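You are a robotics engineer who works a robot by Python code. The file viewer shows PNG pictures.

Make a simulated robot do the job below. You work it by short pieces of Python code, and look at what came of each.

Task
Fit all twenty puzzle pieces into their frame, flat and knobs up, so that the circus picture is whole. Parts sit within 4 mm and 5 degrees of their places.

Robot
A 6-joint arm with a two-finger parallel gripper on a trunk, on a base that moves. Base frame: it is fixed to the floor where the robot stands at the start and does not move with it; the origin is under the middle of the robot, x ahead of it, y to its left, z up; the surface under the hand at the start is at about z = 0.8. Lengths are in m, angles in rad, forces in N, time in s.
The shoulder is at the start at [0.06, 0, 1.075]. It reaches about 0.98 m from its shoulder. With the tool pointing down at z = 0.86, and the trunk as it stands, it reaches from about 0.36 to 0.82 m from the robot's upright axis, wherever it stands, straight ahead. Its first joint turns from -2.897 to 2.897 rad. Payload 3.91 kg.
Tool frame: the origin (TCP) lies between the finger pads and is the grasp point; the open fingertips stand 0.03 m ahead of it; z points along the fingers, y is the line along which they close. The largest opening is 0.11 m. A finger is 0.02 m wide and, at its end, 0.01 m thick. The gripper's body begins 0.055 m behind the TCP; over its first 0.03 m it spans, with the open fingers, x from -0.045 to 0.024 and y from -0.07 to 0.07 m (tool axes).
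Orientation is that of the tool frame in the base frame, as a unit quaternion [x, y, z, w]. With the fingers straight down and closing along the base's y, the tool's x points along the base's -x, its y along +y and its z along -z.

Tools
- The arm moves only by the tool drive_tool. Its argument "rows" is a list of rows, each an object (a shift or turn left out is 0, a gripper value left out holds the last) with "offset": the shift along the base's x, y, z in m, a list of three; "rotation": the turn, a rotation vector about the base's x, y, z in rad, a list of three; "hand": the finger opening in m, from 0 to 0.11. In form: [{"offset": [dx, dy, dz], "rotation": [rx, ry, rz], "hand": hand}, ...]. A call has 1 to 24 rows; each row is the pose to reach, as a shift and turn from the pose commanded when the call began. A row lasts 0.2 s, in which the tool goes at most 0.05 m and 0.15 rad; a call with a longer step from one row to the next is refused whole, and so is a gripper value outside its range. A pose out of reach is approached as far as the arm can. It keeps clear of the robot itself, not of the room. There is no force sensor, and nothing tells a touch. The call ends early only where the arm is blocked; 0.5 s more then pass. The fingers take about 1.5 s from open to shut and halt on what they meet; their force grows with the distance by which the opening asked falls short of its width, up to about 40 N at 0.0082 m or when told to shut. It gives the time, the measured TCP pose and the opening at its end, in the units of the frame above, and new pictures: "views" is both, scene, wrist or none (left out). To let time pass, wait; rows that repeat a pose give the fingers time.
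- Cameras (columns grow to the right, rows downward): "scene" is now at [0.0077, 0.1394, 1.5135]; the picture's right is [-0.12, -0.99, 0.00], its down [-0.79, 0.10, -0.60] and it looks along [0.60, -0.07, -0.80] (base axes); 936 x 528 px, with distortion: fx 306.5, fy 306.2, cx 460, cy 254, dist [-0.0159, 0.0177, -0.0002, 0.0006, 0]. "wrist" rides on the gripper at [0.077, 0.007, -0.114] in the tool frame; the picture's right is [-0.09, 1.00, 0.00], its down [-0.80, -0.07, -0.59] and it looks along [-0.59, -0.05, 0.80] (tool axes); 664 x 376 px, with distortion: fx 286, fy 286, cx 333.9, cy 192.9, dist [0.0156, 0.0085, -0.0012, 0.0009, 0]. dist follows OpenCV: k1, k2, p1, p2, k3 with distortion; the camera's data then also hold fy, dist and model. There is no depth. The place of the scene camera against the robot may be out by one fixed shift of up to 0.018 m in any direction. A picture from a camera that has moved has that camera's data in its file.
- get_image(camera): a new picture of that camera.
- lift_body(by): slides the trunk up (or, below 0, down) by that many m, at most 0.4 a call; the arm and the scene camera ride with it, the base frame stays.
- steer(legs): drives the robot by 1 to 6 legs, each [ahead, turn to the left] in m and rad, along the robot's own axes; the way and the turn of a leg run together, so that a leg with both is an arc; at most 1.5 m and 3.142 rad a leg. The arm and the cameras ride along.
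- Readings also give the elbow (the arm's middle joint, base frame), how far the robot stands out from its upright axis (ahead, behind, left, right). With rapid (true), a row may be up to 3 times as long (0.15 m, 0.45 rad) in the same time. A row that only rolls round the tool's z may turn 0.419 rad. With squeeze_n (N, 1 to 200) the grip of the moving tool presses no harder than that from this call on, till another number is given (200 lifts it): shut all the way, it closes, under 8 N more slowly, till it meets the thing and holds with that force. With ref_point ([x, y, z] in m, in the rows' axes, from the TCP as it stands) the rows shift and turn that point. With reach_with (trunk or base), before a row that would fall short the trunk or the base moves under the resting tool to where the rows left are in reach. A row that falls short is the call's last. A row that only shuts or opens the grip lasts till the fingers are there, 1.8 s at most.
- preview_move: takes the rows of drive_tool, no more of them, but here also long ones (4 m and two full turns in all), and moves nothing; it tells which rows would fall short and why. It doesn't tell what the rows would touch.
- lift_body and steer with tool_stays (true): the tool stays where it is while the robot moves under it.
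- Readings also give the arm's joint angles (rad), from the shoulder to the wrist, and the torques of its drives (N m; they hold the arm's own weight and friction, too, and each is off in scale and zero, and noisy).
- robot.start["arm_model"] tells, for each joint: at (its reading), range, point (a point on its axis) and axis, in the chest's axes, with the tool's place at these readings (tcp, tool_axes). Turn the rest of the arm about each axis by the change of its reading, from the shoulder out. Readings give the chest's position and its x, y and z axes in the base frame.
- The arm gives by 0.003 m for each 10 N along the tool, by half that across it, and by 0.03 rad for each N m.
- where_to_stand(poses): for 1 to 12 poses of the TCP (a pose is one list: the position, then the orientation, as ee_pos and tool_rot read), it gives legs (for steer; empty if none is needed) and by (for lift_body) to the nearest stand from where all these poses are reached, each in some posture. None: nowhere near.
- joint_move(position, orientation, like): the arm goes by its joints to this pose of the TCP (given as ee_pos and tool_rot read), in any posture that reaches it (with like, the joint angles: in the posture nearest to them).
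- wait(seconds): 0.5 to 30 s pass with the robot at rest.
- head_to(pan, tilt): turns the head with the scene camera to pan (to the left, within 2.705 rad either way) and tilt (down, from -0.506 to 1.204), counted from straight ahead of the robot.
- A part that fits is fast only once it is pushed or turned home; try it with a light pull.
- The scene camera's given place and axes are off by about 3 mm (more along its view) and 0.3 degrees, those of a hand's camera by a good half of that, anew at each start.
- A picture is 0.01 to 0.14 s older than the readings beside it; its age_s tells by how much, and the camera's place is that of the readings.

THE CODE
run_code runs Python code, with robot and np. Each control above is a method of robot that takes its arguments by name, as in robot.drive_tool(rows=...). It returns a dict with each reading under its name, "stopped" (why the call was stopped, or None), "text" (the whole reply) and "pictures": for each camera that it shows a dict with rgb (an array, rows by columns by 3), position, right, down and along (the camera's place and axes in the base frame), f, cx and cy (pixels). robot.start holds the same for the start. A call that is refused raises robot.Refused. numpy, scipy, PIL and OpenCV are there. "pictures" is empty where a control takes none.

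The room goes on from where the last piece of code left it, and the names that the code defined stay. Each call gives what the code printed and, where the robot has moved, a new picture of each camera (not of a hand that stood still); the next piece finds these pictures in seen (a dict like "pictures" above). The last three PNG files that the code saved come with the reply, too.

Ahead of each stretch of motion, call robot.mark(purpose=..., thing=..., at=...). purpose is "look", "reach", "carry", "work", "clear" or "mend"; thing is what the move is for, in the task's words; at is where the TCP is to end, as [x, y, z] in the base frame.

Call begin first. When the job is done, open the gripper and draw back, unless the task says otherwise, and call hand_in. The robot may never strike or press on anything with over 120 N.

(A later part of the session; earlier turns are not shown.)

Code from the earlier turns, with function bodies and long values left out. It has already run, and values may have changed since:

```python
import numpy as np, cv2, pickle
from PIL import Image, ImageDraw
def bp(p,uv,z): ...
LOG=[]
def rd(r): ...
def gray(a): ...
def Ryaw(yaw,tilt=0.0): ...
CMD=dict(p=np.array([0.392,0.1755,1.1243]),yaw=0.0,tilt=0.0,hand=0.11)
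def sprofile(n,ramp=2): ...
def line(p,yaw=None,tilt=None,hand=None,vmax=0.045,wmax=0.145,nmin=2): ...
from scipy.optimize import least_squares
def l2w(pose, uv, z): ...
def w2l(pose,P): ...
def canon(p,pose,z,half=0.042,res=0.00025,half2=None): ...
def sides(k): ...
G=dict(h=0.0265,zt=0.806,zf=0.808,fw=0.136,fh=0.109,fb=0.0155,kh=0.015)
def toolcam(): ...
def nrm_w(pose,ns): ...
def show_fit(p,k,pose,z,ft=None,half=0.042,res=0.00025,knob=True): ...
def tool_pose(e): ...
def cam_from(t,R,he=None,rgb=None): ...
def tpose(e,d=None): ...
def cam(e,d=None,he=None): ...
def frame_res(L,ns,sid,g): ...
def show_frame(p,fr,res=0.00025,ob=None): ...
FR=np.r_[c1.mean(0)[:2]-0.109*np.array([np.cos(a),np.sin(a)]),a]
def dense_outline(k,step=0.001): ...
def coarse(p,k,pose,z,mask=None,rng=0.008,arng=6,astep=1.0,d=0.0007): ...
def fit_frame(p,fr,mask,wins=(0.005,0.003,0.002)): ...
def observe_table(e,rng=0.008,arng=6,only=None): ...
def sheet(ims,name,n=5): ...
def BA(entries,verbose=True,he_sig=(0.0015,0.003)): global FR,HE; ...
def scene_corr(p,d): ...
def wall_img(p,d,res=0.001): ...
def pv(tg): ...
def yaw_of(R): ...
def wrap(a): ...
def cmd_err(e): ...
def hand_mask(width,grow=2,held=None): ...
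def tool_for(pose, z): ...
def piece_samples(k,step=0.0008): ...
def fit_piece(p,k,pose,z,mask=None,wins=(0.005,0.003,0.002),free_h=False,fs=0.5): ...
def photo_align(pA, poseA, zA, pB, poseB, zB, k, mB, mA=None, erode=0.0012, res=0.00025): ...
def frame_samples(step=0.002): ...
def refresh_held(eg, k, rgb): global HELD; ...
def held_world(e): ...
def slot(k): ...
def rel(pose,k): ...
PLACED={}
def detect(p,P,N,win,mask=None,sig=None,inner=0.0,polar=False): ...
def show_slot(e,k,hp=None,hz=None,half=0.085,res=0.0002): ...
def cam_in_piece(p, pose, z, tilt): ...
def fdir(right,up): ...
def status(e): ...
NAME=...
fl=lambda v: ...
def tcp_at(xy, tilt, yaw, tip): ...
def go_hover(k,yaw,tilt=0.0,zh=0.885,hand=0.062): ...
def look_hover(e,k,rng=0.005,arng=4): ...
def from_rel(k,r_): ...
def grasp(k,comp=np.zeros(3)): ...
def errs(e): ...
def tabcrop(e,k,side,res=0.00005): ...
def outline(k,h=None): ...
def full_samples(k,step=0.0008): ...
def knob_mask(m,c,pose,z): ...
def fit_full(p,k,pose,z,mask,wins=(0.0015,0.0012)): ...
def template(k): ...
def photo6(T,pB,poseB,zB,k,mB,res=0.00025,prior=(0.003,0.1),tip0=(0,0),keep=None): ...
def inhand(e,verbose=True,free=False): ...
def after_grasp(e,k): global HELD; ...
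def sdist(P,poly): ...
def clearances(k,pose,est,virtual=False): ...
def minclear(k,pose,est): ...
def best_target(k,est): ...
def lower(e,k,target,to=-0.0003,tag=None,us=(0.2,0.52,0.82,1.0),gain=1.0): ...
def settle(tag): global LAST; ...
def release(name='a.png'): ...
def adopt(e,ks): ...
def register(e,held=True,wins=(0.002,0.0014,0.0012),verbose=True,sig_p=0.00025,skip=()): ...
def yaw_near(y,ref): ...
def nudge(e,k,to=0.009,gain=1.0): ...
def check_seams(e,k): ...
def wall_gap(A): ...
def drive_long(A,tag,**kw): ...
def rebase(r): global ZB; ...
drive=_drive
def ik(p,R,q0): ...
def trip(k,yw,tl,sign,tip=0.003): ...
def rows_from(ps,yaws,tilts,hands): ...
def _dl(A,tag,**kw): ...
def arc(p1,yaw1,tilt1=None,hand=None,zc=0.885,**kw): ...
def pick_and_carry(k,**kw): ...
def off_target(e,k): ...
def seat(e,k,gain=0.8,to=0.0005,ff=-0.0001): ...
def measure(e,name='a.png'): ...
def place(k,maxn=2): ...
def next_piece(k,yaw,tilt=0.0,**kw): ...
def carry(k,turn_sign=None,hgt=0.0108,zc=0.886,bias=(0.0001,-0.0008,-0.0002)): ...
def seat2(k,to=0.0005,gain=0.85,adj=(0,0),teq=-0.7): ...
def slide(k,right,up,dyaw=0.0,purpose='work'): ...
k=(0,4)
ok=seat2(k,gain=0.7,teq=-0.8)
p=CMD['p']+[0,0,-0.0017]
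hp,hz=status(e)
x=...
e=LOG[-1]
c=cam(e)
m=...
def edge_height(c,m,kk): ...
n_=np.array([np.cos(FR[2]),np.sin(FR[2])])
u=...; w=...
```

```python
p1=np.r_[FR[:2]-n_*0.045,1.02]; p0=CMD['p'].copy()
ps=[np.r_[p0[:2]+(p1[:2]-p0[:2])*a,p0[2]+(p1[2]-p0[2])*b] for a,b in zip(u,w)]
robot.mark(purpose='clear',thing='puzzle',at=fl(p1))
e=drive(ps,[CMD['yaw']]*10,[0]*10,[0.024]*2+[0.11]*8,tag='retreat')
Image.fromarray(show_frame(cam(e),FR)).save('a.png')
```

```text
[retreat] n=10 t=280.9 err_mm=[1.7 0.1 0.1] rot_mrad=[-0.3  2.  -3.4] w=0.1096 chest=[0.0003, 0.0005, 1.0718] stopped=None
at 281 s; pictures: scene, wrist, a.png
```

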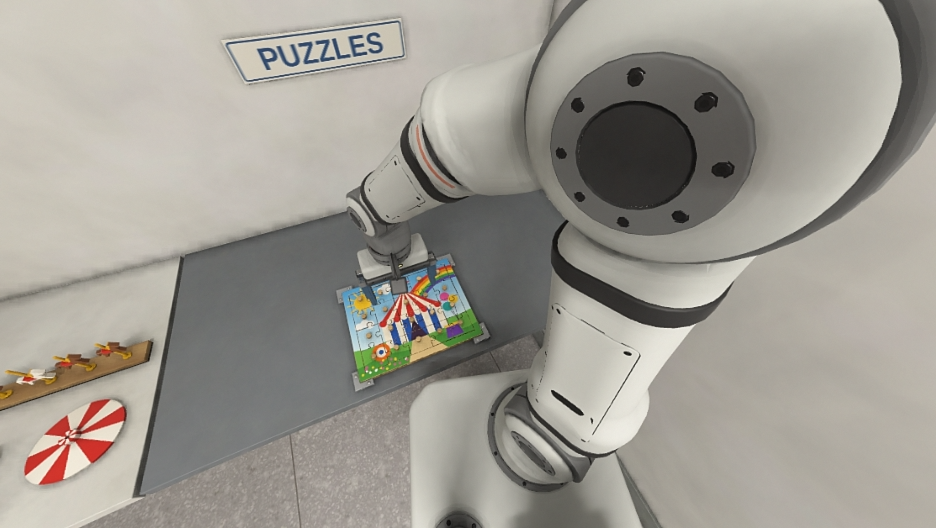

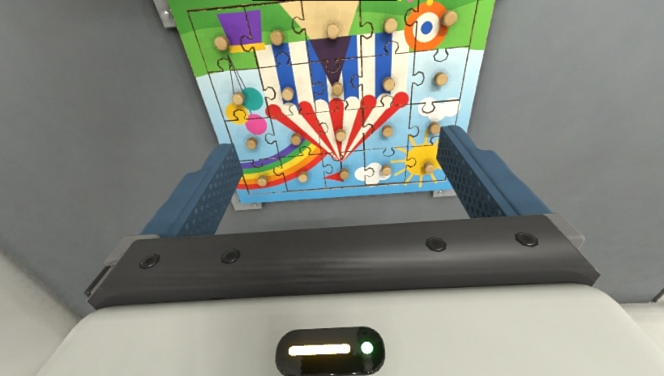

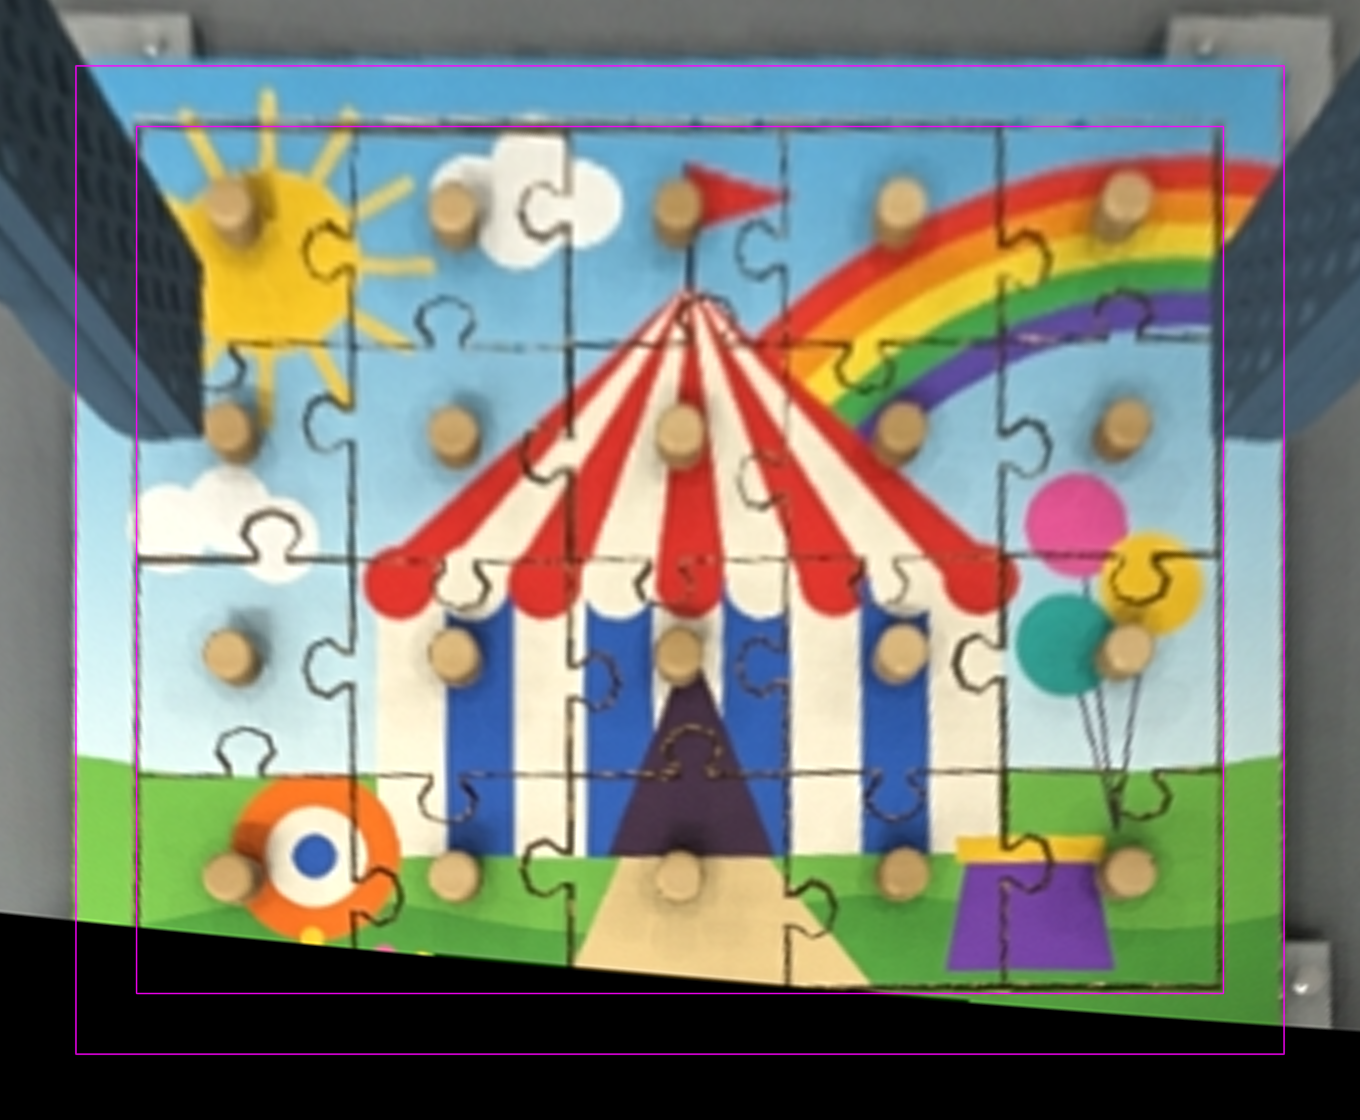

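```python
e=LOG[-1]
est=register(e,held=False,wins=(0.003,0.002,0.0015,0.0012),sig_p=0.0006,verbose=False)
print(len(e['reg']['ks']),'pieces seen; camera correction',np.round(e['d']*1e3,2))
for r_ in range(4): print([np.round(rel(est[(r_,c_)],(r_,c_)),1).tolist() for c_ in range(5)])
A=np.array([rel(est[kk],kk) for kk in est]); B=np.array([rel(PLACED[kk],kk) for kk in PLACED])
print('max offset mm',np.hypot(A[:,0],A[:,1]).max().round(2),'max turn',abs(A[:,2]).max().round(2),'| close-up values',np.hypot(B[:,0],B[:,1]).max().round(2),abs(B[:,2]).max().round(2), len(PLACED))
Image.fromarray(show_frame(cam(e),FR)).save('a.png')
```

```text
17 pieces seen; camera correction [-0.72 -0.42  0.36 -0.67 -0.46 -0.55]
[[-0.6, -0.7, -0.8], [-0.5, -1.8, 0.0], [-0.8, -1.1, 0.5], [-1.0, -0.7, 0.4], [-0.9, 0.5, 0.4]]
[[-0.6, -0.1, -0.0], [-0.5, -0.8, -0.2], [0.3, -0.5, 0.1], [-0.3, 0.1, -0.1], [-0.2, 0.9, 0.4]]
[[-0.3, -0.8, -0.0], [-0.3, -0.6, 0.1], [-0.2, -0.7, 0.2], [0.0, 0.2, 0.6], [0.3, 0.3, 0.1]]
[[-0.1, -1.0, 0.1], [-0.1, -0.7, -0.1], [0.1, -1.0, -0.0], [0.1, 0.0, 0.6], [0.3, 0.2, -0.2]]
max offset mm 1.88 max turn 0.81 | close-up values 2.11 1.07 20
at 281 s; pictures: a.png
```

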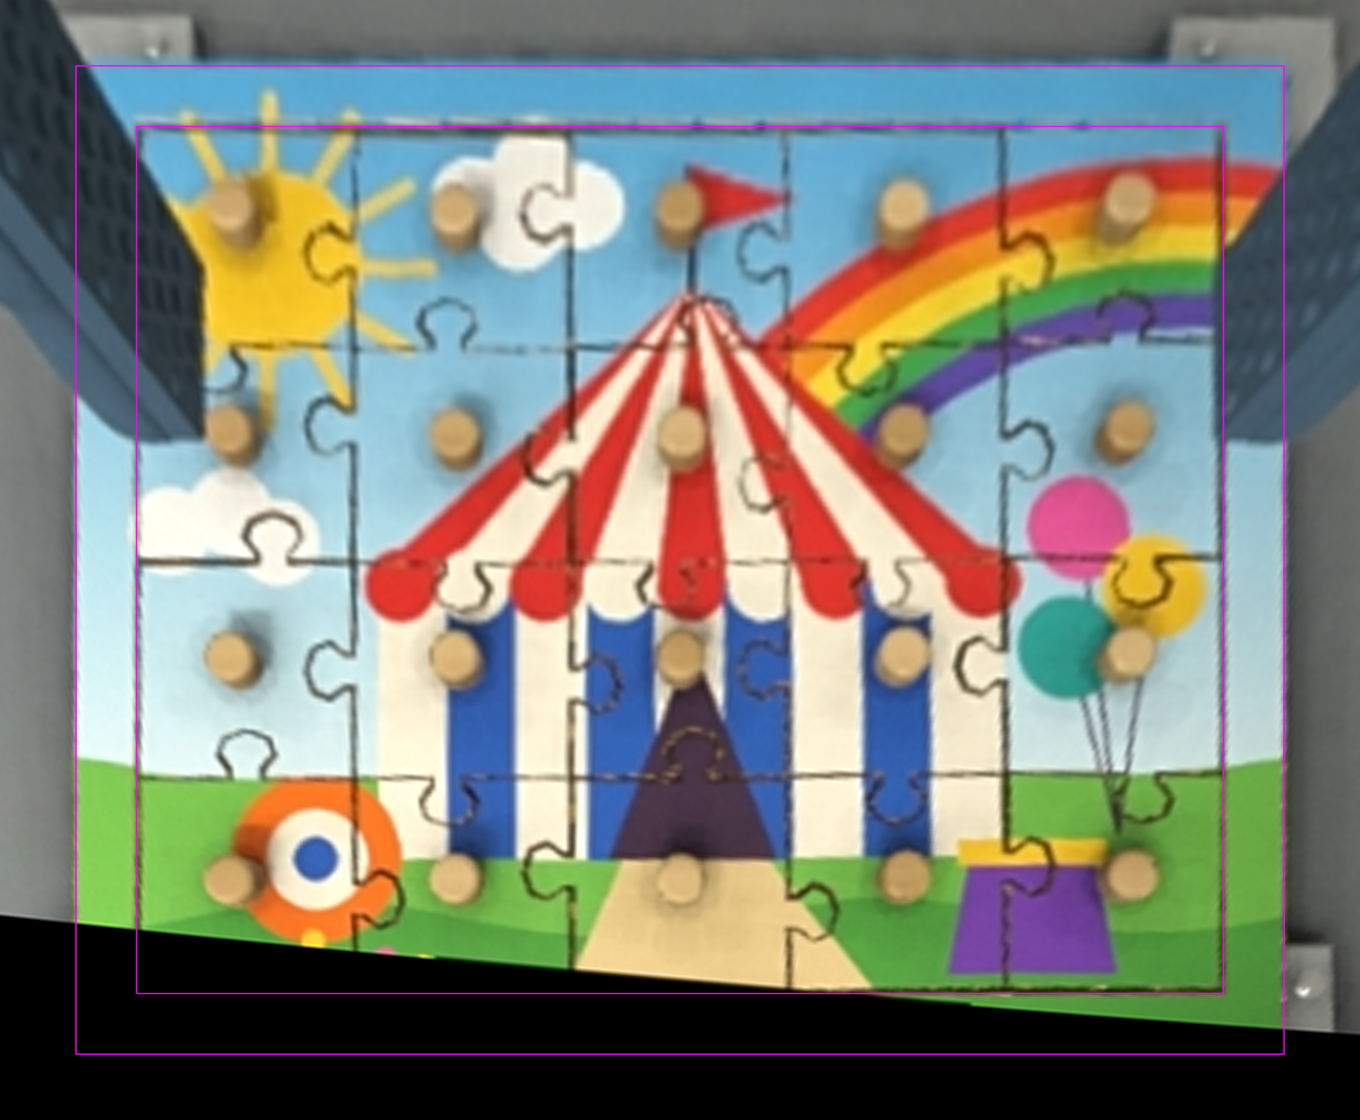

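Request:
hand_in()

```text
Handed in.
```

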